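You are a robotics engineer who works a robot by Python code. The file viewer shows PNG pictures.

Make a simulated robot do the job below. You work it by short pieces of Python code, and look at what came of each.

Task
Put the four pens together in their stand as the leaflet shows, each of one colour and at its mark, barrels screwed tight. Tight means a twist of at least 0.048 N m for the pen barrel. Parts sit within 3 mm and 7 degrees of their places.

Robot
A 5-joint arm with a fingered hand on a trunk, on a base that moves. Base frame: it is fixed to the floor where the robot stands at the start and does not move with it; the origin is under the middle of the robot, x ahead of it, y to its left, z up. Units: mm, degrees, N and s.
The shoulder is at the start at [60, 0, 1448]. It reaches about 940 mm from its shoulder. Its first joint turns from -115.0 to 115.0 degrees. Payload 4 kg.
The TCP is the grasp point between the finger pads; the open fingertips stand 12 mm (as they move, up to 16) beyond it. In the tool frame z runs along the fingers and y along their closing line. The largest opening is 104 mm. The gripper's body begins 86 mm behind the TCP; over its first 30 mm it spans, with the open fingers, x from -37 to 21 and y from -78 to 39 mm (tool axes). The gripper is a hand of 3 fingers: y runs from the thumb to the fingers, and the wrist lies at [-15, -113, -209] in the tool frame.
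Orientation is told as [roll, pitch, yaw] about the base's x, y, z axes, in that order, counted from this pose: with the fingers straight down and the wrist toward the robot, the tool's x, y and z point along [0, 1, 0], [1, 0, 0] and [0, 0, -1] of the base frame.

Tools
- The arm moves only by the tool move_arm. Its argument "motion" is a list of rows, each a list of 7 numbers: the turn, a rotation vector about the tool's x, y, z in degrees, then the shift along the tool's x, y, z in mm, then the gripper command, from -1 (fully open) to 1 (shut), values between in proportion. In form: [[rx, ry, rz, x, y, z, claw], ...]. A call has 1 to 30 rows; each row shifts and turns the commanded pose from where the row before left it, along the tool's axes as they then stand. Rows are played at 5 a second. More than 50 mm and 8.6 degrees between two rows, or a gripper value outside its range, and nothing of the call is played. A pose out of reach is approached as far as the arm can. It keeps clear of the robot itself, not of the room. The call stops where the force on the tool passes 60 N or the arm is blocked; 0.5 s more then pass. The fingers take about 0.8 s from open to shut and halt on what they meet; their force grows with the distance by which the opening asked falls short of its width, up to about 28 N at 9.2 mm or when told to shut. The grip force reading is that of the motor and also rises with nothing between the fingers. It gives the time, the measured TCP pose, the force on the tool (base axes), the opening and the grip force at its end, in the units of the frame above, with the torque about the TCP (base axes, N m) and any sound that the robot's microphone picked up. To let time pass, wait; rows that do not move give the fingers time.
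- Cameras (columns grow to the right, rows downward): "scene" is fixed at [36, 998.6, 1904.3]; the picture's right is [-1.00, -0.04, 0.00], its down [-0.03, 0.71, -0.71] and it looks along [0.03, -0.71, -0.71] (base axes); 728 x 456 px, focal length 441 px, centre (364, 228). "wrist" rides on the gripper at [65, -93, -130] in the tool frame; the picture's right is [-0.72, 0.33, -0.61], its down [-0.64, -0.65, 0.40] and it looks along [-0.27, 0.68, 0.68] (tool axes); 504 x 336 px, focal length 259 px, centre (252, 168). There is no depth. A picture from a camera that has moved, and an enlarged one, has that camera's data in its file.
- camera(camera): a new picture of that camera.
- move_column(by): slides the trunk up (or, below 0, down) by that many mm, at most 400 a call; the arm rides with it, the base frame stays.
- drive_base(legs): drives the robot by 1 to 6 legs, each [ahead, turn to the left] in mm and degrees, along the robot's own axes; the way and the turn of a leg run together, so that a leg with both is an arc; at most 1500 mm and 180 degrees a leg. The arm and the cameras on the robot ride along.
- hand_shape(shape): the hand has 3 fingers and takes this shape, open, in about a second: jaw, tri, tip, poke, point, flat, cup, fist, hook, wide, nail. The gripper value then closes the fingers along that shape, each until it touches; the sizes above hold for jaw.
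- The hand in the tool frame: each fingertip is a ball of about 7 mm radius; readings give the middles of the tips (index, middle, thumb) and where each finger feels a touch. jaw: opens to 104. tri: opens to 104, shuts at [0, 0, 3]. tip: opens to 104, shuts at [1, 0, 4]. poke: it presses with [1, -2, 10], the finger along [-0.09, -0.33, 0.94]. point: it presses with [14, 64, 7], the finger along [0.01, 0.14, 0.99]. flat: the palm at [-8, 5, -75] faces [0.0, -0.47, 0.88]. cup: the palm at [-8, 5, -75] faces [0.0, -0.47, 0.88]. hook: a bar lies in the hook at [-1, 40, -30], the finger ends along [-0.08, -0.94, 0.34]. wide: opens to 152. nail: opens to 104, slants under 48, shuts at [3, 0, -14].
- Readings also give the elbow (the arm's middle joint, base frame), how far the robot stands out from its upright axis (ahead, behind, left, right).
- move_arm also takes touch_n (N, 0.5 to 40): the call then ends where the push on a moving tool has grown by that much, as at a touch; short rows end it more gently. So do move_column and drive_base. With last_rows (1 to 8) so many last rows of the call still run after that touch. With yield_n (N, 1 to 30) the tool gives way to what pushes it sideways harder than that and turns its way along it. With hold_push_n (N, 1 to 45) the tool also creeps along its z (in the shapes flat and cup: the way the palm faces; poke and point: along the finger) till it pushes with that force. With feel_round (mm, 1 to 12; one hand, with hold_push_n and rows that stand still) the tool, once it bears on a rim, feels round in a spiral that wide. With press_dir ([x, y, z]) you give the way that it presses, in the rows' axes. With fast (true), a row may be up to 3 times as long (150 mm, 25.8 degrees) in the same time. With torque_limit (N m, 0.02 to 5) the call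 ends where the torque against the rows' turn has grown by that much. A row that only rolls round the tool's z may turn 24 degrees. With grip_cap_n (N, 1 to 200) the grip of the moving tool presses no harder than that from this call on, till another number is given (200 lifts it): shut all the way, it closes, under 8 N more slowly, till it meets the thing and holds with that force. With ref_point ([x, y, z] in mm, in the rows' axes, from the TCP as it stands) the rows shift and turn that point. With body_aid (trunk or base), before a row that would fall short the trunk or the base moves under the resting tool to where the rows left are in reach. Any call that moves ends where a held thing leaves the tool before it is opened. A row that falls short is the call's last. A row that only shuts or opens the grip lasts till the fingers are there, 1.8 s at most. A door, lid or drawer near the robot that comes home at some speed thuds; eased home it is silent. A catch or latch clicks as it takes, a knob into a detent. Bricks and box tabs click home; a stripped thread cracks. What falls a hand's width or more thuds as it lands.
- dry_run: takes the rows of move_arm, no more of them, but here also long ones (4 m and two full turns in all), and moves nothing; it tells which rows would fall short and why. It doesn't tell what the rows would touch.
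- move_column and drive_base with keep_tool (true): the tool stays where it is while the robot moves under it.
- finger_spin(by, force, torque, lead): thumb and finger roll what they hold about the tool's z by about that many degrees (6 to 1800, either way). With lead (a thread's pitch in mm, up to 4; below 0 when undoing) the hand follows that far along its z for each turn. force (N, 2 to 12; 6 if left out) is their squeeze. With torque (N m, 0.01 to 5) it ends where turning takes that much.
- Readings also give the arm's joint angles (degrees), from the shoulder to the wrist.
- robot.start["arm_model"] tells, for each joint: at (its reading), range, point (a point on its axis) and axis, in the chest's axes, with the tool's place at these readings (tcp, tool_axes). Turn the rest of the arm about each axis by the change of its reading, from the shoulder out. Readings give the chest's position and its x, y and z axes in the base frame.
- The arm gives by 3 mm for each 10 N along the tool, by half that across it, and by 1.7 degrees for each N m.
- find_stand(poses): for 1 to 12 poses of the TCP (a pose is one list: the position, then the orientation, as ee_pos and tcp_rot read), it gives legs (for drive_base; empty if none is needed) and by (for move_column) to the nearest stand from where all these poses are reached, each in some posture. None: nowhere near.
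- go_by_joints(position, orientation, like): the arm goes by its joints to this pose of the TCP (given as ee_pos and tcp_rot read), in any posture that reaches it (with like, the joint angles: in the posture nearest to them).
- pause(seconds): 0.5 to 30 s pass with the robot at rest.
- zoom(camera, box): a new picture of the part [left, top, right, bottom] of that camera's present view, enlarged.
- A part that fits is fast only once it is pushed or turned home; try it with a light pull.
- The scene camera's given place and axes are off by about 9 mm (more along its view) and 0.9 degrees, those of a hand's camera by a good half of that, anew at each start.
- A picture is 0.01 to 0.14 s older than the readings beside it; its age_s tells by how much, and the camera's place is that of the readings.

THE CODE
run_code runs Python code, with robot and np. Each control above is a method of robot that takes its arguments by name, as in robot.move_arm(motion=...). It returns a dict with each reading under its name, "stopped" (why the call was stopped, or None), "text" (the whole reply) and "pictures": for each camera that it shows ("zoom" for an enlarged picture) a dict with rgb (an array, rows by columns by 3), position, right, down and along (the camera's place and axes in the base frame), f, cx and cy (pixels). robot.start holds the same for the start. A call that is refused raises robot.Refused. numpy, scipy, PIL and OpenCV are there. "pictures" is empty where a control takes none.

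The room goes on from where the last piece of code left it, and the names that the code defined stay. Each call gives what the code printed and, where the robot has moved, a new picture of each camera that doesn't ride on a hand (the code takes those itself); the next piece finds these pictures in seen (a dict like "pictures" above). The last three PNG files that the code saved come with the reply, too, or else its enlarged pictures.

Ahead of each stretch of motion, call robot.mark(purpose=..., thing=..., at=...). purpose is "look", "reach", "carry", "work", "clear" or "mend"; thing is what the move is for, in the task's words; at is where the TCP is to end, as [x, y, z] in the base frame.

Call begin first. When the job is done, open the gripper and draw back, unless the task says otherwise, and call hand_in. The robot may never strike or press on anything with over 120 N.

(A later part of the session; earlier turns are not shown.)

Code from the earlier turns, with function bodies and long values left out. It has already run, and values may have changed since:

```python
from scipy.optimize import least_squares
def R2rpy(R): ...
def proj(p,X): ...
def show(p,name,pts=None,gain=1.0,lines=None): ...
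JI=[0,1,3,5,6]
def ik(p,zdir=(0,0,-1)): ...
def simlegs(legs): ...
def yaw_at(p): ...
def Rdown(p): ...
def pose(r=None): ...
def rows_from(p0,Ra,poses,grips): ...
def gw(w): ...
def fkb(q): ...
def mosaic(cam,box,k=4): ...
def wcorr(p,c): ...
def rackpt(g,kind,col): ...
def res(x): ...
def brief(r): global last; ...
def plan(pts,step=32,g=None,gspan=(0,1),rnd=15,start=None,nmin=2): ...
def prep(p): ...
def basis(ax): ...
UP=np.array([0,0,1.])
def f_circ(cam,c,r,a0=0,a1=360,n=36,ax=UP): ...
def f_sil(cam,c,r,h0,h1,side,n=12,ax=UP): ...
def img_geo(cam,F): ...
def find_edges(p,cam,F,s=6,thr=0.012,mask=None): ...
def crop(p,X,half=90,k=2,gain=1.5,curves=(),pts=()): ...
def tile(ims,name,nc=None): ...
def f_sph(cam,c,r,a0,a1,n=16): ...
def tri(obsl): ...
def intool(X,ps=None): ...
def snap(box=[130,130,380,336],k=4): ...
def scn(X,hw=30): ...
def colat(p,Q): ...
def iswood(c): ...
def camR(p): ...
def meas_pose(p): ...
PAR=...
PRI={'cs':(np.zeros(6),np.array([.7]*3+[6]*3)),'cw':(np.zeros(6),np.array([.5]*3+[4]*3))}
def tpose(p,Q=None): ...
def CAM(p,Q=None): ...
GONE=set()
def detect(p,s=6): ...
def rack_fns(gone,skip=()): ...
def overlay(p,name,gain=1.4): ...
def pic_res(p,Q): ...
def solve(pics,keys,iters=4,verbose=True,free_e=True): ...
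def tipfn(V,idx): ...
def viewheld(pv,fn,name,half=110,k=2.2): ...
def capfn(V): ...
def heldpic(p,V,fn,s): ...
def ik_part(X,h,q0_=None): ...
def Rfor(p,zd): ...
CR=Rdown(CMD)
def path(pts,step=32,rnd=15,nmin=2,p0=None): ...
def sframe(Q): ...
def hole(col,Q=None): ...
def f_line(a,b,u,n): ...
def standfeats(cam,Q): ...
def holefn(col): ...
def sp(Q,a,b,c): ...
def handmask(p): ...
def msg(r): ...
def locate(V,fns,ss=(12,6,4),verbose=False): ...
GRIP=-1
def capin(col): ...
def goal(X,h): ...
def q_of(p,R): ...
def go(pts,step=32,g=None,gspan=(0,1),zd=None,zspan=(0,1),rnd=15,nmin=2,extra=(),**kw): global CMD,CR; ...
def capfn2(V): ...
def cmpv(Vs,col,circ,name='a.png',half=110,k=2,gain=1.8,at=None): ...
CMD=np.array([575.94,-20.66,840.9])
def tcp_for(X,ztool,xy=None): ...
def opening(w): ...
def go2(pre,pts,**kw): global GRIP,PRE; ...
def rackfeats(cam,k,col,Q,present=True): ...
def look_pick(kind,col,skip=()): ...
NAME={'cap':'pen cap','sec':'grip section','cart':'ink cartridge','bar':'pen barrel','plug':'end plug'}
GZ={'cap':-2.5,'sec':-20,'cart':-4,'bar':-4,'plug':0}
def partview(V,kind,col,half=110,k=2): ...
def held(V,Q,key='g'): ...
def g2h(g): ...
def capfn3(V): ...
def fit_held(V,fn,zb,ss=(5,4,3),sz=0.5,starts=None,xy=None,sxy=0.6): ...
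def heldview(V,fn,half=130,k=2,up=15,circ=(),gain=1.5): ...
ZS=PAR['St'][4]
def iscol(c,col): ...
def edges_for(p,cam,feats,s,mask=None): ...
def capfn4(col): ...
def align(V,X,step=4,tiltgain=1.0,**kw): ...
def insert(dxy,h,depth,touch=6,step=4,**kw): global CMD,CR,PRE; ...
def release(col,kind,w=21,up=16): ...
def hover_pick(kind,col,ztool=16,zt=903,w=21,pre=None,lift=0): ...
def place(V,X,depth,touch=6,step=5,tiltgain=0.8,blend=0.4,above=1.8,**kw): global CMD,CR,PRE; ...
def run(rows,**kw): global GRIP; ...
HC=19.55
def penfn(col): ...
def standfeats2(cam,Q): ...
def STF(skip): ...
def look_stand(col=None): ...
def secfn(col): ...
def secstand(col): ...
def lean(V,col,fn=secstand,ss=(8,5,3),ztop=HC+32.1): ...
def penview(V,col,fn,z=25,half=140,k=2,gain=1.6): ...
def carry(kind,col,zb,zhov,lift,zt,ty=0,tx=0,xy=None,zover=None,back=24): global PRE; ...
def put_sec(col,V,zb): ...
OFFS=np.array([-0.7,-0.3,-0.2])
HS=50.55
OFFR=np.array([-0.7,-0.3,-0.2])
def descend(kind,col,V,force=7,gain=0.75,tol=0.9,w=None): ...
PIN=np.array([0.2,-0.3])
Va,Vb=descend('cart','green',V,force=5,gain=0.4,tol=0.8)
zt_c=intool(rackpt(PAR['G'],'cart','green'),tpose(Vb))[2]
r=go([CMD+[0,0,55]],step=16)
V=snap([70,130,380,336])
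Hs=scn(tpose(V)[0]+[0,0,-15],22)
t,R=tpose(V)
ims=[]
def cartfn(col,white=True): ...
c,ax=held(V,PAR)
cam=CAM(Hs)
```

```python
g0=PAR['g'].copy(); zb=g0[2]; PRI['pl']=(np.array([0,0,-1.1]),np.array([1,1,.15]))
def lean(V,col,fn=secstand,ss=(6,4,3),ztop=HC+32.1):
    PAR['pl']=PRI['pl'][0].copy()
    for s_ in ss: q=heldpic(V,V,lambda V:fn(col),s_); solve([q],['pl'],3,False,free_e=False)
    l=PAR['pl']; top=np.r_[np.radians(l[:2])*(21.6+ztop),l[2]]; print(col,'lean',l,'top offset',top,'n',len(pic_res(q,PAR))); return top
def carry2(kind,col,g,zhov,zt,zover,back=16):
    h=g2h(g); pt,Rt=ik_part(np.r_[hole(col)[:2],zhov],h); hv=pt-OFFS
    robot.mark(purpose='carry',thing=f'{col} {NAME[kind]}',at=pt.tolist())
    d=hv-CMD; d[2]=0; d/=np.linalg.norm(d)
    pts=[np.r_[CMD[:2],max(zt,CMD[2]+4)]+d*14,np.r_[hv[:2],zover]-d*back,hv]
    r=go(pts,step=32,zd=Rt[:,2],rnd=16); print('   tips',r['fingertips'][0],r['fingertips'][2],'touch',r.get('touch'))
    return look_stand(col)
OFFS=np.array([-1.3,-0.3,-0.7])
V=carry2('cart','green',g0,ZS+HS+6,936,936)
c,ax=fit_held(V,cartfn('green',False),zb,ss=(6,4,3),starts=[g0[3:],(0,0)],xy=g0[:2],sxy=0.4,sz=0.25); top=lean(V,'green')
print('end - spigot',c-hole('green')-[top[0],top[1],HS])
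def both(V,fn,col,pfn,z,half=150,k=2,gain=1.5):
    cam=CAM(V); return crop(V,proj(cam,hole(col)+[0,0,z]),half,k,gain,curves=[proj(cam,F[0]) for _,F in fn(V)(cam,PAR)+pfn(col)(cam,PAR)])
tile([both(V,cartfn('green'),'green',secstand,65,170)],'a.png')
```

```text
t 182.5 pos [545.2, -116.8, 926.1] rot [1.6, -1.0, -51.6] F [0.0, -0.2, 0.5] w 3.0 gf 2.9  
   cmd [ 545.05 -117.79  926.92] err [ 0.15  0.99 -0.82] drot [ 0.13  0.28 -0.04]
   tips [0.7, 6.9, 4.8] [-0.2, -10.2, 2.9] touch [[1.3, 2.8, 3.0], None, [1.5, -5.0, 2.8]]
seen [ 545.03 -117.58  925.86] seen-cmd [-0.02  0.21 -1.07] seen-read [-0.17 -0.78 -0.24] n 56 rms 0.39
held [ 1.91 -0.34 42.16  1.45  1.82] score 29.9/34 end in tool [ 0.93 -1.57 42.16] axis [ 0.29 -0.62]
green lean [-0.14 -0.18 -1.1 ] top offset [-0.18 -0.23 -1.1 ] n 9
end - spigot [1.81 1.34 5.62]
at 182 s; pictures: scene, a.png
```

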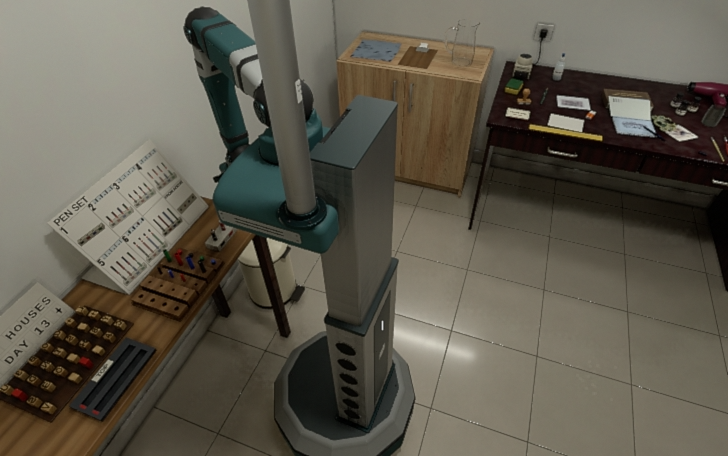

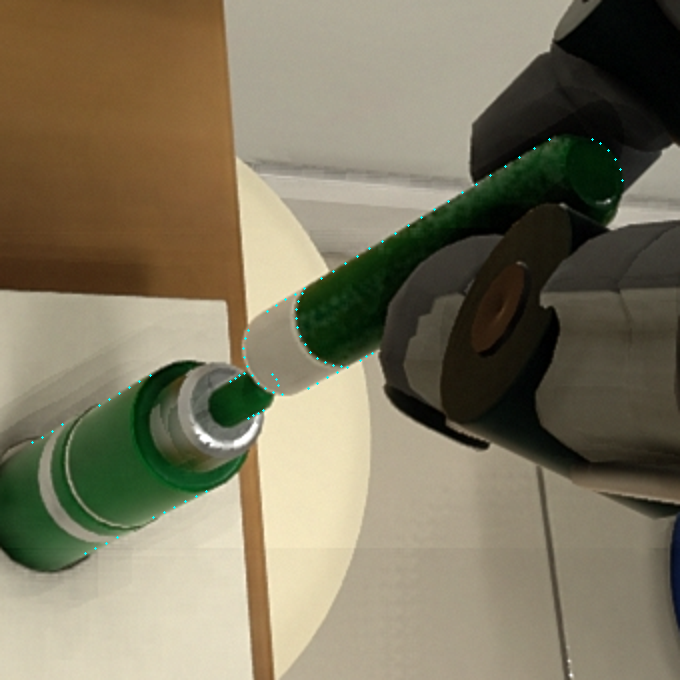

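```python
def nudge(V,X,blend=0.4,tiltgain=1.0,n=3,**kw):
    global CMD,CR
    t,R=tpose(V); h=g2h(PAR['g']); h[3:]*=tiltgain; pt,Rt=ik_part(np.array(X,float),h)
    off=(t-CMD); off[:2]=off[:2]*(1-blend)+OFFS[:2]*blend; p1=pt-off; poses=[]
    for a,b in((.55,.3),(.9,.7),(1,1)):
        z=CR[:,2]+(Rt[:,2]-CR[:,2])*a; p=CMD+(p1-CMD)*[a,a,b]; poses.append((p,Rfor(p,z/np.linalg.norm(z))))
    r=run(rows_from(CMD,CR,poses,[GRIP]*3),**kw); CMD,CR=poses[-1]; return r
SP=hole('green')+[top[0]*.5,top[1]*.5,HS]
r=nudge(V,SP+[0,0,2.2],blend=0.45,tiltgain=0.85); print(r['fingertips'],r.get('touch'))
V=look_stand('green'); g0=PAR['g'].copy()
c,ax=fit_held(V,cartfn('green',False),zb,ss=(6,4,3),starts=[g0[3:]],xy=g0[:2],sxy=0.4,sz=0.25); top=lean(V,'green')
print('end - spigot',c-SP)
tile([both(V,cartfn('green'),'green',secstand,62,150)],'a.png')
```

```text
t 183.5 pos [542.1, -117.0, 922.2] rot [1.2, -1.4, -51.6] F [-0.7, 0.5, 0.0] w 3.1 gf 3.0  
[[0.7, 6.9, 4.8], [-9.4, -2.9, -54.2], [-0.2, -10.2, 2.9]] [[2.3, 2.9, 3.2], None, [0.8, -5.1, 3.0]]
seen [ 542.97 -117.76  922.26] seen-cmd [-0.98  0.62 -1.26] seen-read [ 0.87 -0.76  0.06] n 59 rms 0.39
held [ 1.95 -0.41 42.17  1.45  2.22] score 28.9/31 end in tool [ 0.97 -1.91 42.17] axis [ 0.55 -0.46]
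green lean [-0.  -0.  -1.1] top offset [-0.  -0.  -1.1] n 0
end - spigot [-0.53  0.98  2.  ]
at 183 s; pictures: scene, a.png
```

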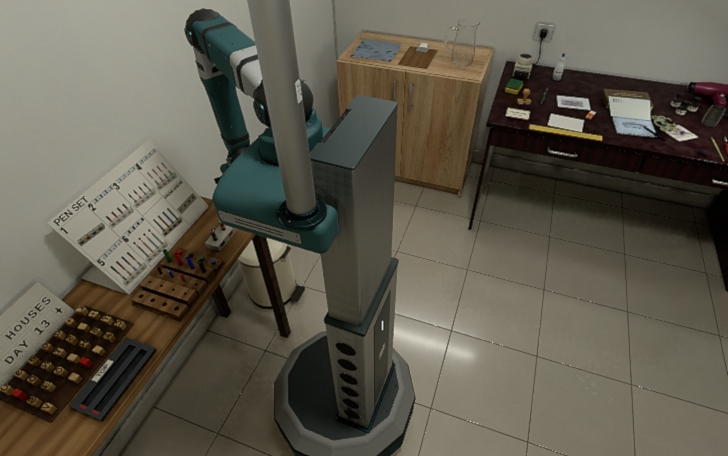

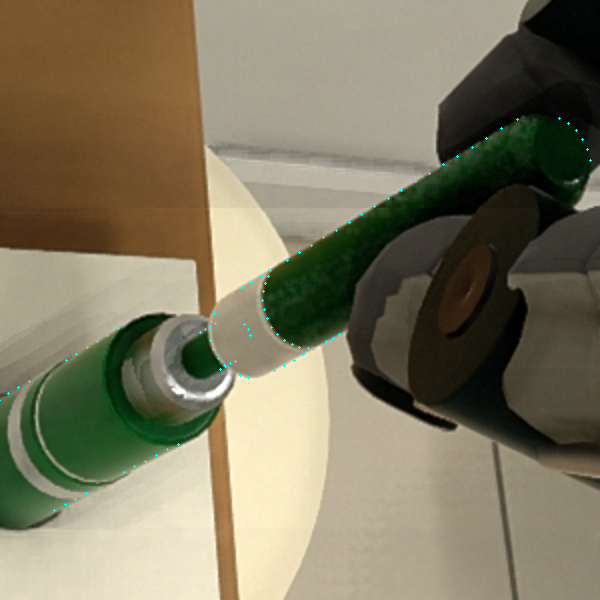

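```python
robot.mark(purpose='work',thing='green ink cartridge',at=(CMD-[0,0,11]).tolist())
r=insert([0.4,-0.75],2.0,9.5+3,touch=2.5,step=3); msg(r)
V=look_stand('green'); g0=PAR['g'].copy()
c,ax=fit_held(V,cartfn('green',False),zb,ss=(8,5,3),starts=[g0[3:],(0,0),(4,2),(-2,2)],xy=g0[:2],sxy=0.6,sz=1); top=lean(V,'green')
print('end - spigot',c-SP)
tile([both(V,cartfn('green'),'green',secstand,55,160)],'a.png')
```

```text
t 185.2 pos [543.1, -119.1, 916.1] rot [1.3, -1.5, -51.6] F [-0.1, -1.0, 1.7] w 3.7 gf 2.8 STOP stopped in row 6: the force on the tool changed by as much as was asked; the commanded pose now lies on the row's line, as far along as the tool got
   cmd [ 544.35 -119.14  916.1 ] err [-1.25  0.04  0.  ] drot [ 0.07  0.05 -0.21]
   tips [0.7, 6.9, 4.8] [-0.2, -10.2, 2.9] touch [[1.2, 3.3, 3.5], None, [0.7, -5.6, 2.6]]
    torque: [0.03, 0.01, 0.0] | fingertips: [[0.7, 6.9, 4.8], [-9.4, -2.9, -54.2], [-0.2, -10.2, 2.9]] | touch: [[1.2, 3.3, 3.5], -, [0.7, -5.6, 2.6]] | stopped in row 6: the force on the tool changed by as much as was asked; the commanded pose now lies on the row's line, as far along as the tool got
seen [ 543.   -119.48  915.4 ] seen-cmd [-1.35 -0.34 -0.7 ] seen-read [-0.1  -0.38 -0.7 ] n 51 rms 0.34
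held [ 1.94 -0.24 41.69 -1.32  3.11] score 27.4/30 end in tool [ 2.82 -2.31 41.69] axis [-1.21 -2.85]
green lean [ 0.58  0.19 -1.1 ] top offset [ 0.74  0.25 -1.1 ] n 5
end - spigot [ 0.78  0.72 -4.34]
at 185 s; pictures: scene, a.png
```

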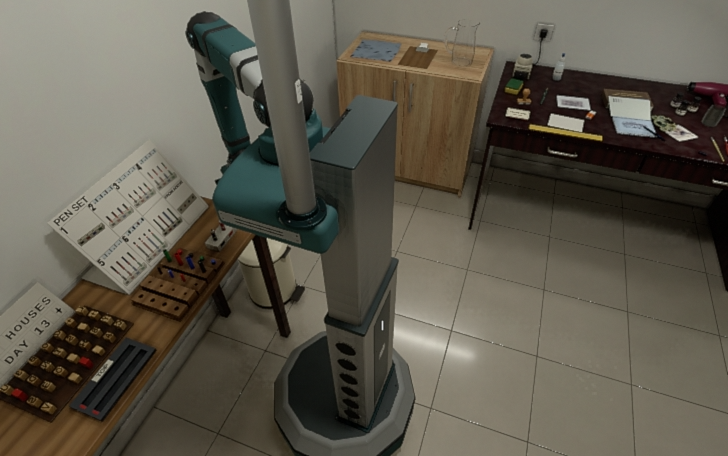

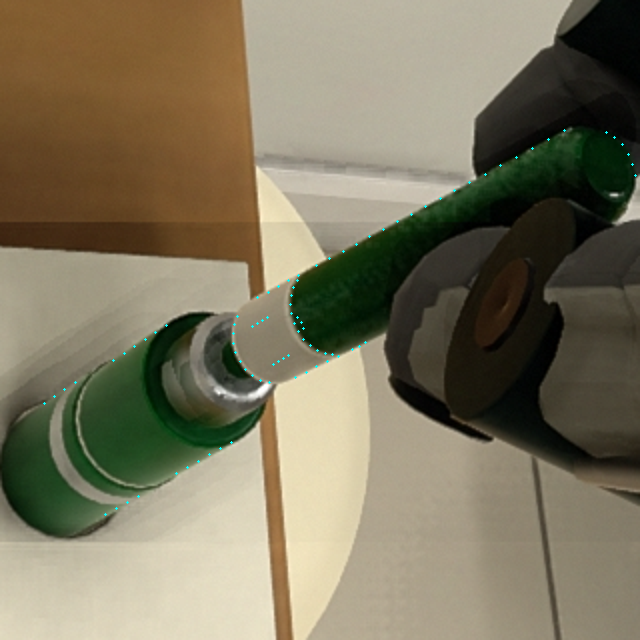

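```python
r=insert([0.0,1.2],0.5,9,touch=7,step=2.5,grip_cap_n=9); msg(r)
V=look_stand('green'); g0=PAR['g'].copy()
c,ax=fit_held(V,cartfn('green',False),zb-1.5,ss=(8,5,3),starts=[g0[3:],(0,0),(4,2),(-2,2)],xy=g0[:2],sxy=0.6,sz=1.5); top=lean(V,'green')
print('end - spigot',c-SP)
tile([both(V,cartfn('green'),'green',secstand,55,160)],'a.png')
```

```text
t 187.1 pos [542.6, -116.8, 912.4] rot [1.4, -1.6, -51.6] F [-0.1, 0.7, 2.9] w 3.1 gf 9.1 STOP stopped in row 7: the force on the tool changed by as much as was asked; the commanded pose now lies on the row's line, as far along as the tool got
   cmd [ 544.35 -117.94  912.4 ] err [-1.75  1.14  0.  ] drot [ 0.17 -0.05 -0.31]
   tips [1.2, 7.0, 3.0] [0.7, -9.6, 3.1] touch [[3.9, 3.2, 3.2], None, [1.9, -5.0, 2.9]]
    torque: [-0.01, 0.0, -0.01] | fingertips: [[1.2, 7.0, 3.0], [-7.8, -2.0, -59.6], [0.7, -9.6, 3.1]] | touch: [[3.9, 3.2, 3.2], -, [1.9, -5.0, 2.9]] | stopped in row 7: the force on the tool changed by as much as was asked; the commanded pose now lies on the row's line, as far along as the tool got
seen [ 542.83 -117.48  912.16] seen-cmd [-1.52  0.45 -0.24] seen-read [ 0.23 -0.68 -0.24] n 54 rms 0.31
held [ 2.61  0.14 41.21 -1.3   0.04] score 31.5/34 end in tool [ 3.47  0.12 41.21] axis [-3.22 -0.4 ]
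green lean [ 0.   0.  -1.1] top offset [ 0.   0.  -1.1] n 0
end - spigot [ 2.69  1.19 -7.02]
at 187 s; pictures: scene, a.png
```

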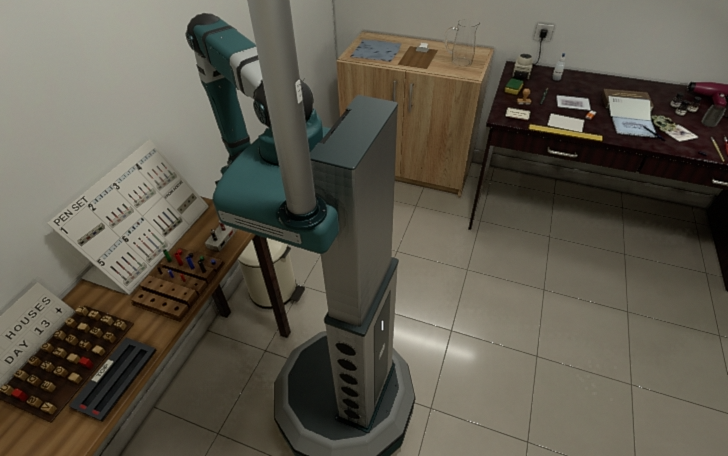

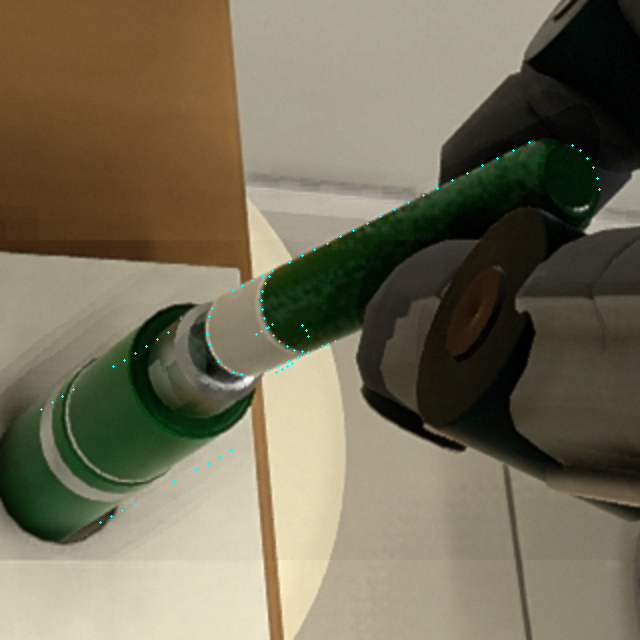

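```python
r=run([[0,0,0,*(CR.T@[1.6,0.5,0.3]),1],[0,0,0,*(CR.T@[1.6,0.5,0]),1],[0,0,0,0,0,0,1]]); CMD=CMD+[3.2,1.0,0.3]; msg(r)
r=go([CMD-[0,0,8]],step=2.5,touch_n=8); msg(r)
V=look_stand('green'); g0=PAR['g'].copy()
c,ax=fit_held(V,cartfn('green',False),zb-1.5,ss=(8,5,3),starts=[g0[3:],(0,0),(4,2),(-2,2),(3,-2)],xy=g0[:2],sxy=0.6,sz=1.5)
print('end - spigot',c-SP)
tile([both(V,cartfn('green'),'green',secstand,55,160)],'a.png')
```

```text
t 188.3 pos [544.7, -115.6, 911.9] rot [1.5, -1.6, -51.4] F [-0.3, 0.6, 1.6] w 2.7 gf 9.1  
    torque: [0.0, -0.04, -0.02] | fingertips: [[1.9, 7.0, 3.9], [-7.8, -2.0, -59.6], [1.0, -9.8, 2.3]] | touch: [[2.9, 3.0, 3.4], -, [2.4, -4.6, 2.3]]
t 190.2 pos [546.2, -117.1, 905.0] rot [1.3, -1.5, -51.1] F [0.3, -0.8, -1.1] w 0.0 gf 9.2 STOP stopped in row 5: the held thing left the tool; the commanded pose is now the measured one
   cmd [ 547.55 -116.94  905.  ] err [-1.35 -0.16  0.  ] drot [ 0.08  0.06 -0.21]
    torque: [0.01, -0.02, 0.0] | fingertips: [[2.2, 2.2, 4.4], [-8.1, -4.2, -50.6], [0.8, -6.0, 2.4]] | stopped in row 5: the held thing left the tool; the commanded pose is now the measured one
seen [ 546.59 -117.28  904.88] seen-cmd [-0.96 -0.34 -0.12] seen-read [ 0.39 -0.18 -0.12] n 53 rms 0.34
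held [ 2.58  0.32 40.5  -0.42 -6.99] score 2.2/6 end in tool [ 2.85  4.84 40.5 ] axis [-6.8   5.53]
end - spigot [  8.83  -2.61 -13.48]
at 190 s; pictures: scene, a.png
```

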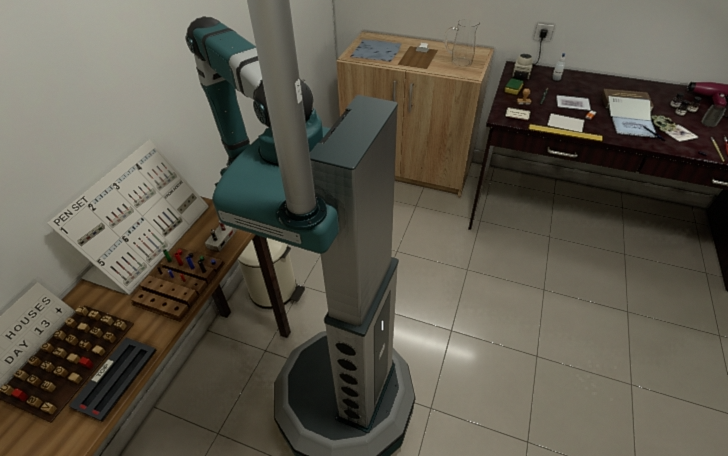

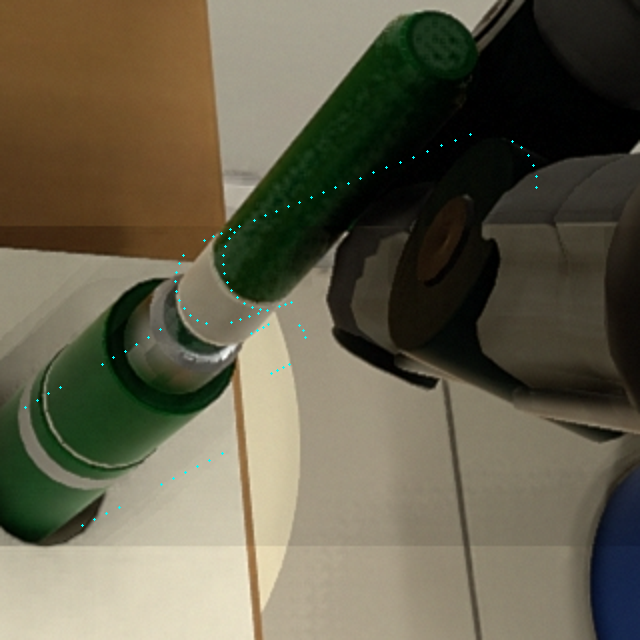

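```python
robot.mark(purpose='mend',thing='green ink cartridge',at=[544,-118,905])
CMD=pose()[0].copy(); CR=Rfor(CMD,pose()[1][:,2])
r=go([CMD+[-2.5,-1.2,0]],step=1.2,g=gw(24),nmin=4,extra=[opening(24)]); msg(r)
V=look_stand('green')
def cartstand(col):
    def fn(cam,Q):
        l=Q['pl']; ax=np.array([np.radians(l[0]),np.radians(l[1]),1]); ax/=np.linalg.norm(ax); c=hole(col,Q)+[0,0,-21.6+l[2]]+ax*(21.6+HC)
        m=Q['pc']; a2=np.array([np.radians(m[0]),np.radians(m[1]),1]); a2/=np.linalg.norm(a2); e=c+ax*(32.1-m[2]); L,w,r,rt=Q['cd']
        return [(col,f_sil(cam,c,6.66,2,14,s,6,ax)) for s in(1,-1)]+[(col,f_sil(cam,c,6.9,-15,-7,s,4,ax)) for s in(1,-1)]+[(col,f_sil(cam,e,r,w+1.5,L-2,s,14,a2)) for s in(1,-1)]+[(col,f_circ(cam,e+a2*w,r,-65,65,12,a2)),(col,f_circ(cam,e+a2*L,rt,150,230,6,a2))]
    return fn
def cartfit(V,col,start=None,ss=(12,8,5,3),sz=3):
    PAR['pl']=PRI['pl'][0].copy(); PAR['pc']=np.array([0,0,8.] if start is None else start,float); PRI['pc']=(np.array([0,0,8.]),np.array([4,4,sz]))
    for s_ in ss: q=heldpic(V,V,lambda V:cartstand(col),s_); solve([q],['pl','pc'],3,False,free_e=False)
    print(col,'pen lean',PAR['pl'],'cartridge lean, depth',PAR['pc'],'n',len(pic_res(q,PAR)))
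cartfit(V,'green'); tile([penview(V,'green',cartstand,55,190,1.7)],'a.png')
```

```text
t 191.6 pos [544.5, -118.3, 905.5] rot [1.2, -1.5, -51.2] F [-0.1, 0.6, -0.3] w 25.0 gf 0.1  
   cmd [ 543.7 -118.3  905. ] err [0.8 0.  0.5] drot [-0.11 -0.01  0.3 ]
    torque: [0.0, -0.02, -0.01] | fingertips: [[0.1, 19.5, 4.1], [-7.4, -3.8, -46.6], [-0.1, -20.1, 2.1]]
seen [ 544.83 -118.13  904.9 ] seen-cmd [ 1.13  0.17 -0.1 ] seen-read [ 0.33  0.17 -0.6 ] n 59 rms 0.43
green pen lean [ 0.   0.  -1.1] cartridge lean, depth [0. 0. 8.] n 0
at 192 s; pictures: scene, a.png
```

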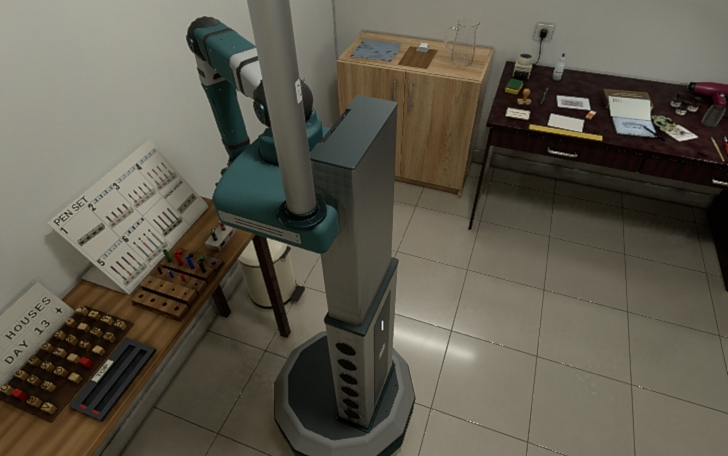

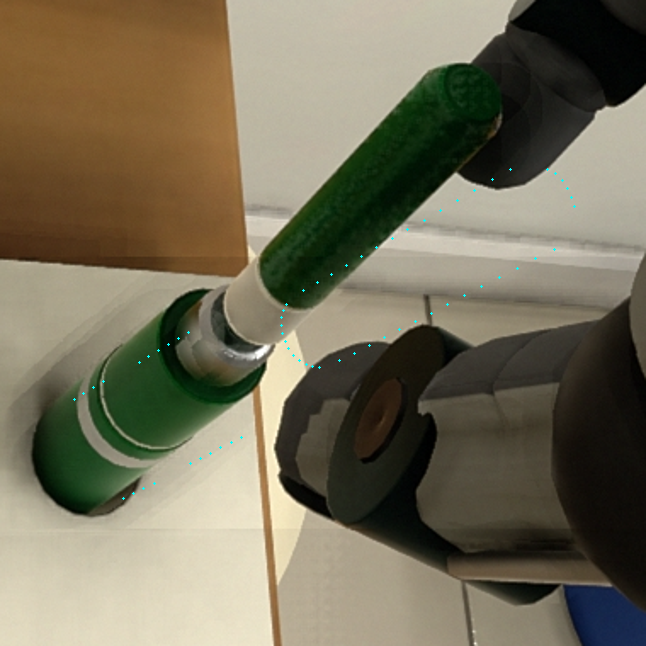

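```python
def cartfit(V,col,start=None,pen=None,ss=(12,8,5,3),sz=3,d0=8.,sl=4):
    PAR['pl']=PRI['pl'][0].copy(); PAR['pc']=np.array([0,0,d0] if start is None else start,float); PRI['pc']=(np.array([0,0,d0]),np.array([sl*2,sl*2,sz]))
    old=PRI['pl']; PRI['pl']=(old[0],np.array([sl,sl,.15]))
    if pen is not None: PAR['pl'][:2]=pen
    for s_ in ss: q=heldpic(V,V,lambda V:cartstand(col),s_); solve([q],['pl','pc'],3,False,free_e=False)
    PRI['pl']=old
    print(col,'pen lean',PAR['pl'],'cartridge lean, depth',PAR['pc'],'n',len(pic_res(q,PAR)))
def cart_axis(col):
    l=PAR['pl']; ax=np.array([np.radians(l[0]),np.radians(l[1]),1]); ax/=np.linalg.norm(ax); c=hole(col)+[0,0,-21.6+l[2]]+ax*(21.6+HC)
    m=PAR['pc']; a2=np.array([np.radians(m[0]),np.radians(m[1]),1]); a2/=np.linalg.norm(a2); return c+ax*(32.1-m[2]),a2
_cs=cartstand
def cartstand(col):
    f0=_cs(col)
    def fn(cam,Q):
        l=Q['pl']; ax=np.array([np.radians(l[0]),np.radians(l[1]),1]); ax/=np.linalg.norm(ax); c=hole(col,Q)+[0,0,-21.6+l[2]]+ax*(21.6+HC)
        return f0(cam,Q)+[('any',f_circ(cam,c+ax*16.1,6.5,-70,70,8,ax))]
    return fn
cartfit(V,'green',[8,5,7],[3.5,2],sz=.7,d0=7.2); tile([penview(V,'green',cartstand,55,190,1.7)],'a.png')
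e,a2=cart_axis('green'); print(e-hole('green'),a2, intool(e+a2*20,tpose(V)),intool(e+a2*50,tpose(V)))
```

```text
green pen lean [ 3.98  0.32 -1.14] cartridge lean, depth [7.23 6.2  5.26] n 44
[ 4.71  0.38 45.09] [0.12 0.11 0.99] [ 7.57  1.01 12.74] [ 13.13   1.71 -16.73]
at 192 s; pictures: a.png
```

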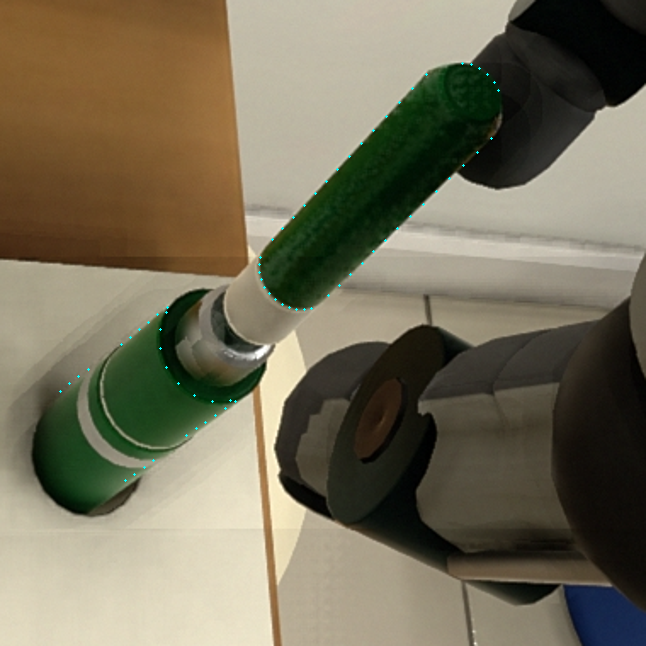

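```python
def ik_axis(X,h,axw):
    def f(x):
        q=np.zeros(7); q[JI]=x; p,R=fkb(q); return np.r_[p+R@h-X,(R[:,2]+axw)*300]
    r=least_squares(f,[0,90,100,-50,0]); q=np.zeros(7); q[JI]=r.x; return fkb(q)
PIN=np.array([-0.6,-0.4]); OFFG=np.array([0.6,0.,-0.1])
pt,Rt=ik_axis(e+a2*22,np.r_[PIN,3.5],a2); print(pt,R2rpy(Rt))
robot.mark(purpose='mend',thing='green ink cartridge',at=pt.tolist())
r=go([pt-OFFG],step=3.5,zd=Rt[:,2],g=gw(18),nmin=5); msg(r)
V=look_stand('green'); cartfit(V,'green',PAR['pc'].copy(),PAR['pl'][:2].copy(),ss=(8,5,3),sz=.7,d0=5.5); tile([penview(V,'green',cartstand,55,190,1.7)],'a.png')
e,a2=cart_axis('green'); print(e-hole('green'),a2, intool(e+a2*22,tpose(V)),intool(e+a2*50,tpose(V)))
```

```text
[ 553.15 -113.44  897.67] [ -9.12   2.44 -34.53]
t 193.1 pos [553.0, -112.7, 897.9] rot [-9.0, 2.5, -34.7] F [-0.8, 0.5, 0.6] w 19.6 gf 0.1  
   cmd [ 552.55 -113.44  897.77] err [0.45 0.74 0.13] drot [ 0.12  0.07 -0.11]
    torque: [0.01, 0.0, -0.01] | fingertips: [[0.9, 15.7, 4.1], [-7.4, -3.8, -46.6], [-0.4, -17.2, 2.2]]
seen [ 552.52 -113.39  897.47] seen-cmd [-0.03  0.04 -0.3 ] seen-read [-0.48 -0.69 -0.43] n 65 rms 0.43
green pen lean [ 5.12  0.96 -1.1 ] cartridge lean, depth [-0.83 -0.14  5.49] n 6
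[ 6.03  1.13 44.78] [-0.01 -0.    1.  ] [-2.64 -0.34  3.62] [ -7.24  -1.81 -23.96]
at 193 s; pictures: scene, a.png
```

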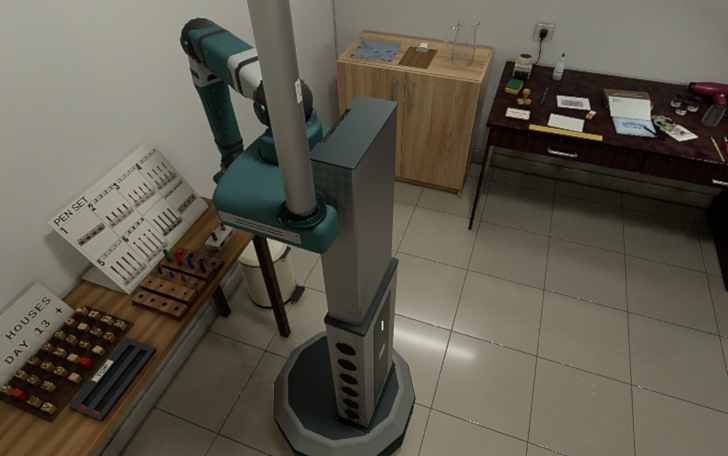

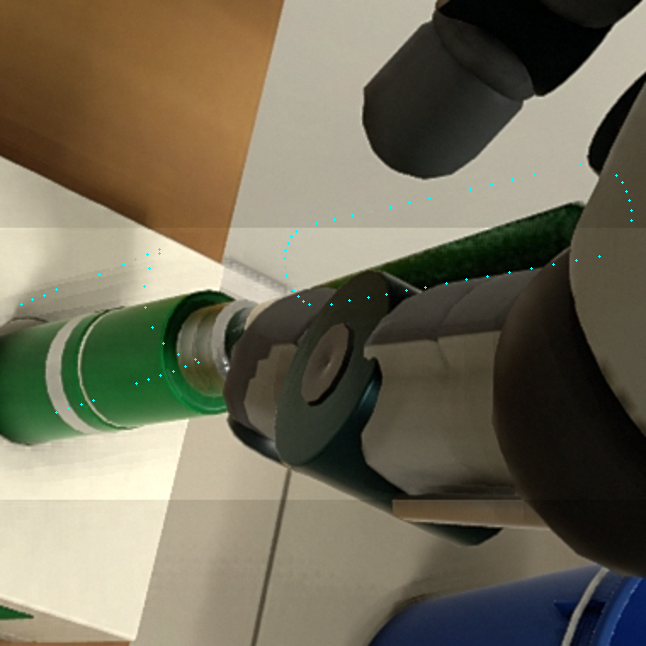

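```python
best=None
for pen in([0,0],[-1,-1],[1,-1],[-2,0],[0,-2],[2,0]):
    for st in([0,0,6],[3,3,6],[3,0,6]):
        PAR['pl']=np.r_[pen,-1.1]; PAR['pc']=np.array(st,float); old=PRI['pl']; PRI['pl']=(old[0],np.array([4,4,.15])); PRI['pc']=(np.array([0,0,6.]),np.array([8,8,1]))
        for s_ in(10,6,3): q=heldpic(V,V,lambda V:cartstand('green'),s_); solve([q],['pl','pc'],2,False,free_e=False)
        PRI['pl']=old; rr=pic_res(q,PAR); sc=np.exp(-rr**2/2).sum()
        if best is None or sc>best[0]: best=(sc,PAR['pl'].copy(),PAR['pc'].copy())
print(best); PAR['pl'],PAR['pc']=best[1:]
cam=CAM(V); show(V,'a.png',pts=None,gain=1.6,lines=[proj(cam,F[0]) for _,F in cartstand('green')(cam,PAR)])
e,a2=cart_axis('green'); print(e-hole('green'),a2, intool(e+a2*22,tpose(V)),intool(e+a2*50,tpose(V)))
```

```text
(np.float64(20.047749045915346), array([-0.67, -0.92, -1.1 ]), array([3.91, 1.15, 5.95]))
[-0.79 -1.08 44.59] [0.07 0.02 1.  ] [-6.79 -3.47  4.65] [ -9.58  -3.39 -23.21]
at 193 s; pictures: a.png
```

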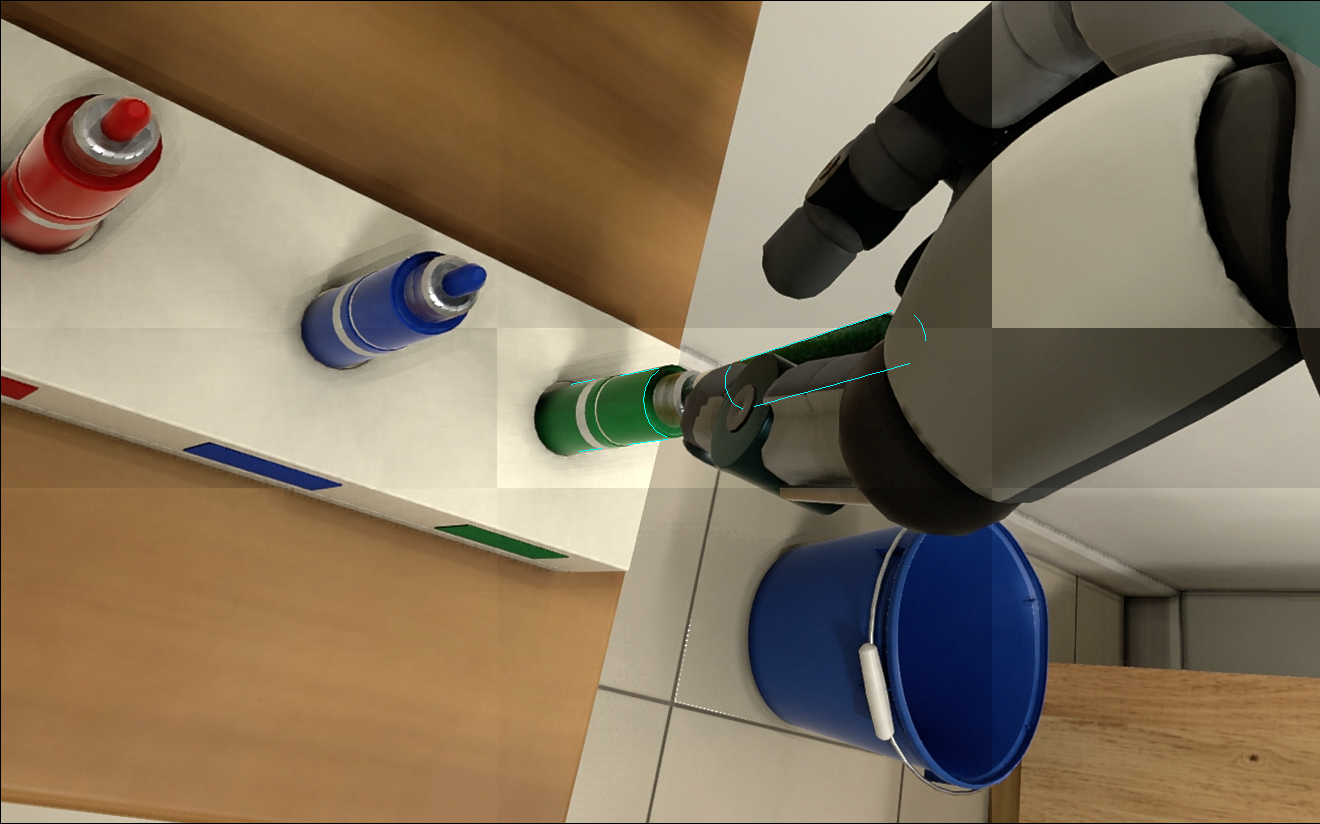

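```python
def cartsearch(V,col,pens=([0,0],),sts=([0,0,6],[3,3,6],[3,0,6],[0,4,6],[-3,0,6],[0,-3,6]),d0=6,sz=1,sp=2):
    best=None; old=PRI['pl']; PRI['pl']=(old[0],np.array([sp,sp,.15])); PRI['pc']=(np.array([0,0,d0]),np.array([8,8,sz]))
    for pen in pens:
        for st in sts:
            PAR['pl']=np.r_[pen,-1.1]; PAR['pc']=np.array(st,float)
            for s_ in(10,6,3): q=heldpic(V,V,lambda V:cartstand(col),s_); solve([q],['pl','pc'],2,False,free_e=False)
            rr=pic_res(q,PAR); sc=np.exp(-rr**2/2).sum()
            if best is None or sc>best[0]: best=(sc,PAR['pl'].copy(),PAR['pc'].copy())
    PRI['pl']=old; PAR['pl'],PAR['pc']=best[1:]; print(col,'score %.1f'%best[0],'pen',best[1],'cart',best[2])
r=brief(robot.pause(seconds=0.7))
V=look_stand('green'); cartsearch(V,'green'); tile([penview(V,'green',cartstand,55,190,1.7)],'a.png')
e,a2=cart_axis('green'); print(e-hole('green'),a2, intool(e+a2*22,tpose(V)),intool(e+a2*50,tpose(V)))
```

```text
t 193.8 pos [553.0, -112.6, 898.0] rot [-9.0, 2.4, -34.6] F [0.2, -0.2, -0.1] w 19.7 gf 0.0  
seen [ 552.42 -113.42  897.68] seen-cmd [-0.14  0.02 -0.09] seen-read [-0.58 -0.82 -0.32] n 59 rms 0.42
green score 19.2 pen [-0.71 -0.94 -1.09] cart [3.81 1.11 5.87]
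[-0.83 -1.1  44.67] [0.07 0.02 1.  ] [-6.77 -3.44  4.75] [ -9.57  -3.35 -23.11]
at 194 s; pictures: scene, a.png
```

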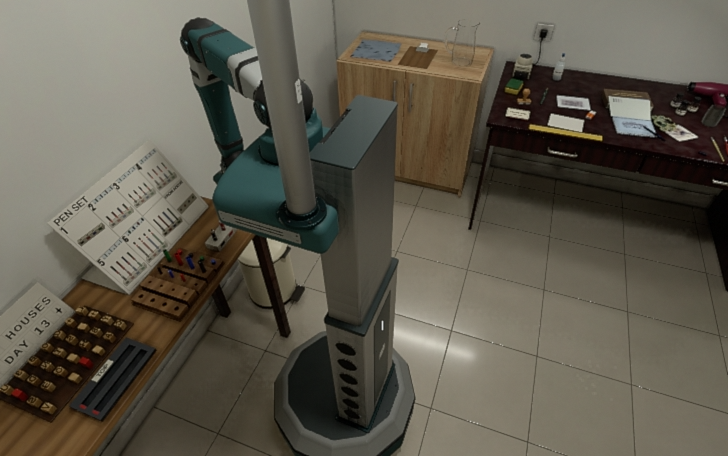

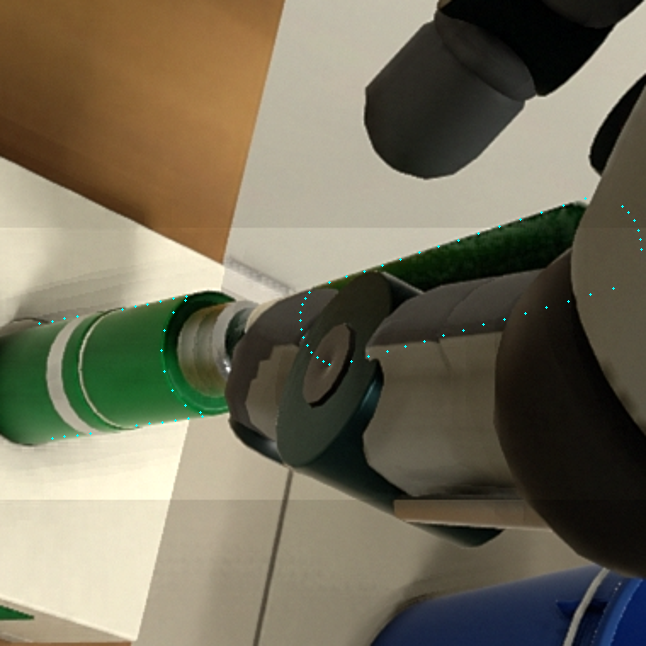

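```python
pt,Rt=ik_axis(e+a2*26,np.r_[PIN,3.5],UP); print(pt,R2rpy(Rt))
robot.mark(purpose='mend',thing='green ink cartridge',at=pt.tolist())
r=go([pt-[0.3,0,-0.2]],step=3.5,zd=Rt[:,2],g=gw(22),nmin=5); msg(r)
V=look_stand('green'); cartsearch(V,'green',pens=([0,0],[-.7,-.9])); tile([penview(V,'green',cartstand,55,190,1.7)],'a.png')
e,a2=cart_axis('green'); print(e-hole('green'),a2, intool(e+a2*26,tpose(V)),intool(e+a2*50,tpose(V)))
```

```text
[ 546.22 -117.31  901.65] [  0.    -0.   -49.34]
t 195.0 pos [547.8, -116.5, 902.1] rot [0.1, -0.4, -49.2] F [0.3, 0.2, -0.3] w 22.2 gf 0.1  
   cmd [ 545.92 -117.31  901.85] err [1.88 0.81 0.25] drot [ 0.1  -0.4   0.17]
    torque: [0.01, 0.0, -0.01] | fingertips: [[0.0, 18.3, 3.9], [-7.4, -3.8, -46.6], [-0.7, -19.1, 2.7]]
seen [ 547.52 -116.93  901.67] seen-cmd [ 1.6   0.39 -0.18] seen-read [-0.28 -0.43 -0.43] n 57 rms 0.43
green score 35.2 pen [-0.71 -0.81 -1.15] cart [3.15 4.89 4.99]
[-0.84 -0.97 45.5 ] [0.05 0.08 0.99] [-0.88 -2.57  2.74] [  1.5   -3.08 -21.14]
at 195 s; pictures: scene, a.png
```

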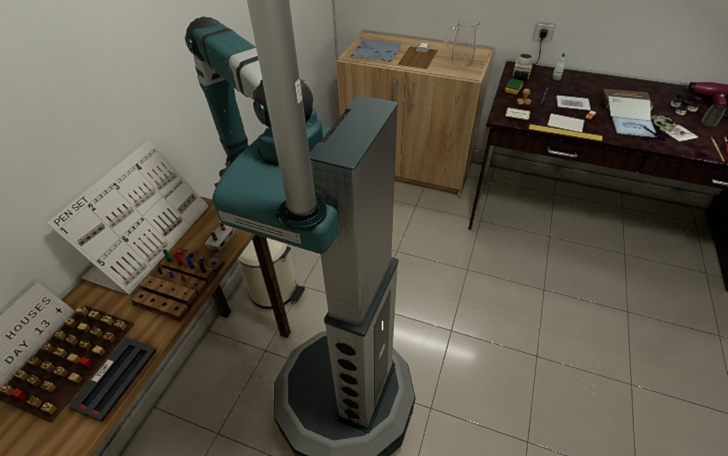

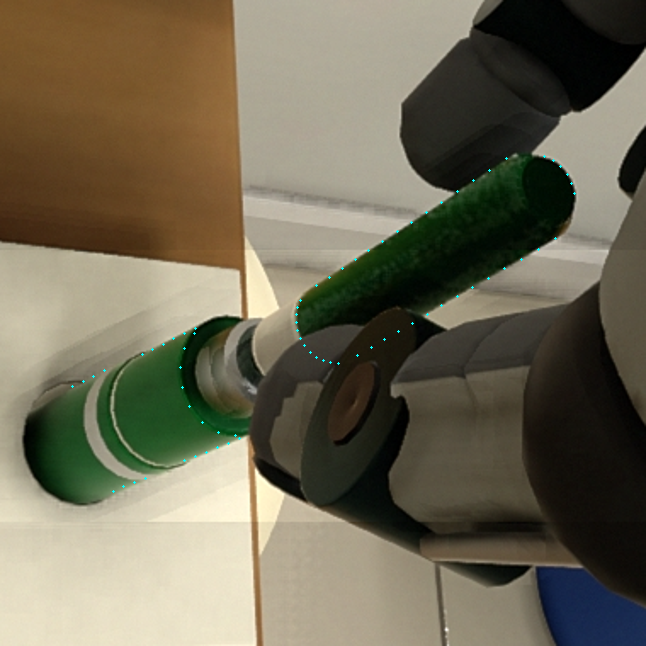

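```python
r=go([CMD+CR@[-0.2,-2.0,0]],step=2,nmin=2,extra=[[0,0,0,0,0,0,1]],grip_cap_n=5); msg(r)
V=look_stand('green'); cartsearch(V,'green',pens=([0,0],[-.7,-.9]),sts=([3,5,5],[0,0,5],[3,0,5],[0,4,5]),d0=5)
e,a2=cart_axis('green'); t,R=tpose(V); s_=(intool(e,(t,R))[2]-3.5); pp=e+a2*s_; print('pinch point',intool(pp,(t,R)),'off axis',pp-hole('green'),'end',e-hole('green'))
tile([penview(V,'green',cartstand,55,190,1.7)],'a.png')
```

```text
t 196.9 pos [545.7, -114.9, 901.2] rot [0.0, -0.4, -49.1] F [0.6, 0.3, 0.6] w 6.4 gf 5.0  
   cmd [ 544.47 -115.93  901.85] err [ 1.23  1.03 -0.65] drot [-0.   -0.4   0.29]
    torque: [-0.04, -0.01, -0.02] | fingertips: [[0.5, 9.8, 4.3], [-8.7, -4.1, -52.0], [-0.5, -9.5, 3.4]] | touch: [[0.8, 6.0, 3.7], -, [-0.2, -2.7, 2.5]]
seen [ 545.15 -116.19  901.44] seen-cmd [ 0.68 -0.26 -0.41] seen-read [-0.55 -1.29  0.24] n 57 rms 0.35
green score 31.8 pen [ 0.24 -1.05 -1.11] cart [2.96 3.1  4.94]
pinch point [0.43 1.05 3.57] off axis [ 1.56  0.09 70.33] end [ 0.28 -1.25 45.58]
at 197 s; pictures: scene, a.png
```

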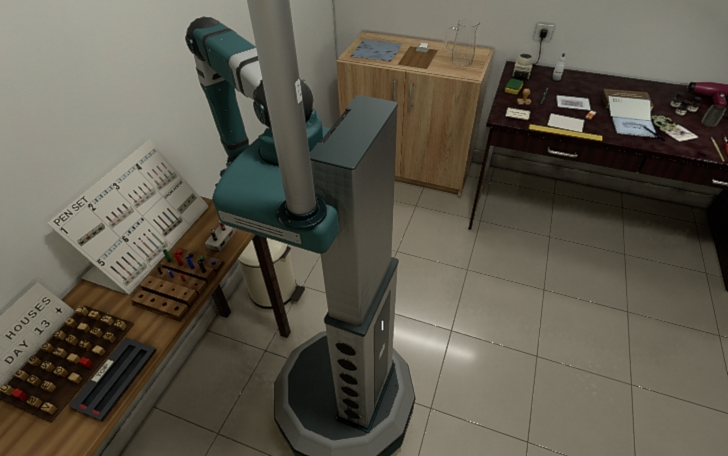

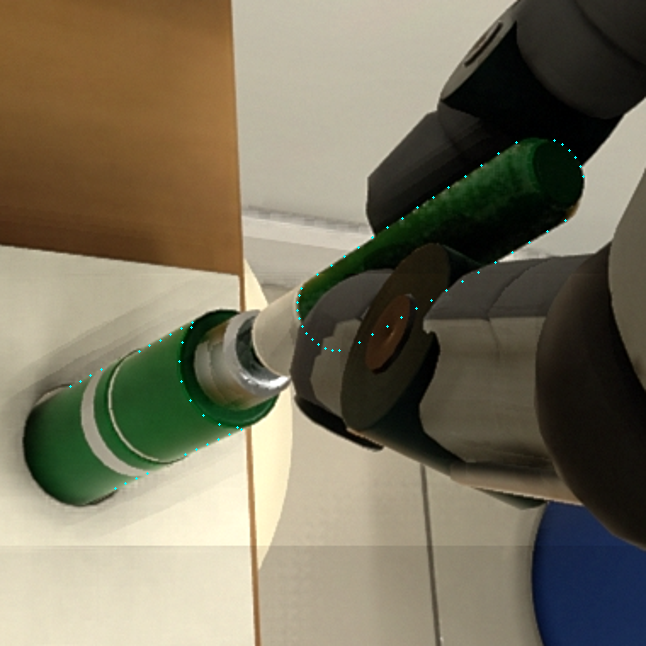

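```python
def set_g(V,e,a2):
    t,R=tpose(V); et=intool(e,(t,R)); at=R.T@a2; tl=np.degrees(at[:2]/-at[2]); PAR['g']=np.r_[et[:2]+np.radians(tl)*(et[2]-3.5),et[2],tl]
set_g(V,e,a2); print(PAR['g'])
OFFS=np.array([0.6,0.,-0.2])
robot.mark(purpose='work',thing='green ink cartridge',at=(CMD-[0,0,5]).tolist())
r=nudge(V,np.r_[hole('green')[:2],e[2]],blend=0.3,tiltgain=1.0)
V=look_stand('green'); cartsearch(V,'green',pens=([0,0],),sts=([0,0,5],[2,2,5]),d0=5,sz=.4)
e,a2=cart_axis('green'); set_g(V,e,a2); print(PAR['g'],'end',e-hole('green'))
tile([penview(V,'green',cartstand,55,190,1.7)],'a.png')
```

```text
[ 0.44  1.05 28.32  4.27 -0.03]
t 197.8 pos [542.8, -116.0, 902.3] rot [4.3, -0.2, -55.6] F [-0.4, 0.6, 0.2] w 6.4 gf 4.8  
seen [ 542.76 -115.97  901.12] seen-cmd [-0.03  0.18 -0.77] seen-read [-0.04  0.03 -1.18] n 59 rms 0.41
green score 31.6 pen [-1.22 -0.27 -1.11] cart [1.39 2.33 4.99]
[ 0.47  0.68 27.94  6.79 -0.87] end [-1.45 -0.32 45.54]
at 198 s; pictures: scene, a.png
```

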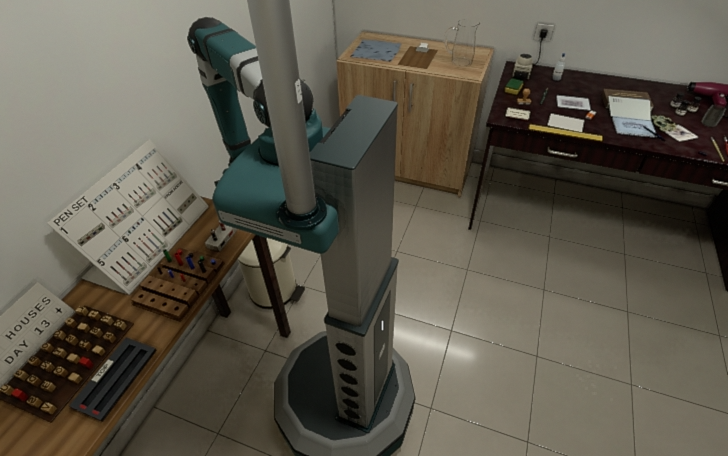

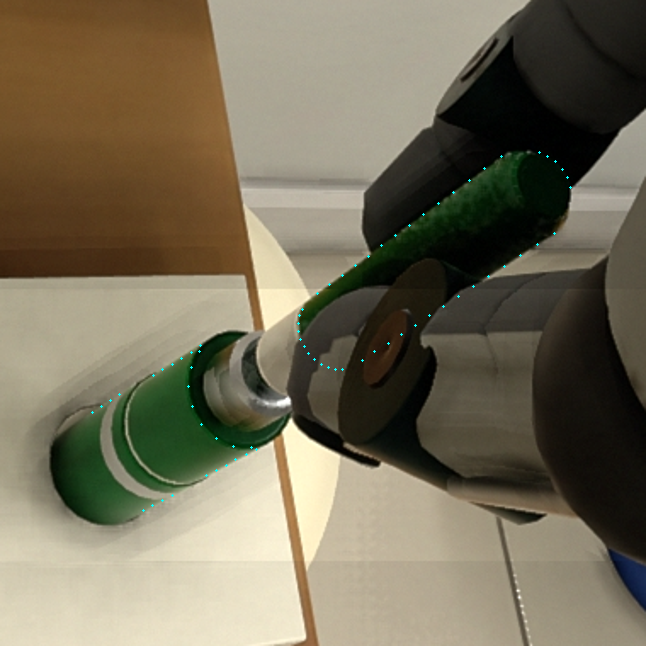

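```python
r=insert([-0.4,-1.1],0.5,10,touch=8,step=3,grip_cap_n=8); msg(r)
V=look_stand('green'); cartsearch(V,'green',pens=([0,0],[-2,-1]),sts=([0,0,6],[2,2,6],[0,0,9],[3,3,8]),d0=8,sz=2)
e,a2=cart_axis('green'); set_g(V,e,a2); print(PAR['g'],'end',e-hole('green'))
tile([penview(V,'green',cartstand,55,190,1.7)],'a.png')
```

```text
t 199.4 pos [542.7, -116.3, 898.6] rot [4.2, -0.2, -55.6] F [-0.2, -1.0, -0.1] w 4.4 gf 7.7 STOP stopped in row 6: the force on the tool changed by as much as was asked; the commanded pose now lies on the row's line, as far along as the tool got
   cmd [ 542.39 -117.25  898.6 ] err [0.31 0.95 0.  ] drot [-0.06 -0.25  0.27]
   tips [1.3, 9.0, 3.7] [-0.5, -9.5, 3.4] touch [[0.9, 4.2, 4.1], None, [0.2, -4.1, 3.3]]
    torque: [-0.02, -0.01, 0.04] | fingertips: [[1.3, 9.0, 3.7], [-8.6, -1.7, -59.2], [-0.5, -9.5, 3.4]] | touch: [[0.9, 4.2, 4.1], -, [0.2, -4.1, 3.3]] | heard: snap | stopped in row 6: the force on the tool changed by as much as was asked; the commanded pose now lies on the row's line, as far along as the tool got
seen [ 542.57 -117.59  898.72] seen-cmd [ 0.18 -0.34  0.12] seen-read [-0.13 -1.29  0.12] n 59 rms 0.44
green score 35.3 pen [-0.81 -0.69 -1.09] cart [-0.14 -0.95  8.09]
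[ 0.39  0.93 28.72  3.58  0.99] end [-0.92 -0.78 42.45]
at 199 s; pictures: scene, a.png
```

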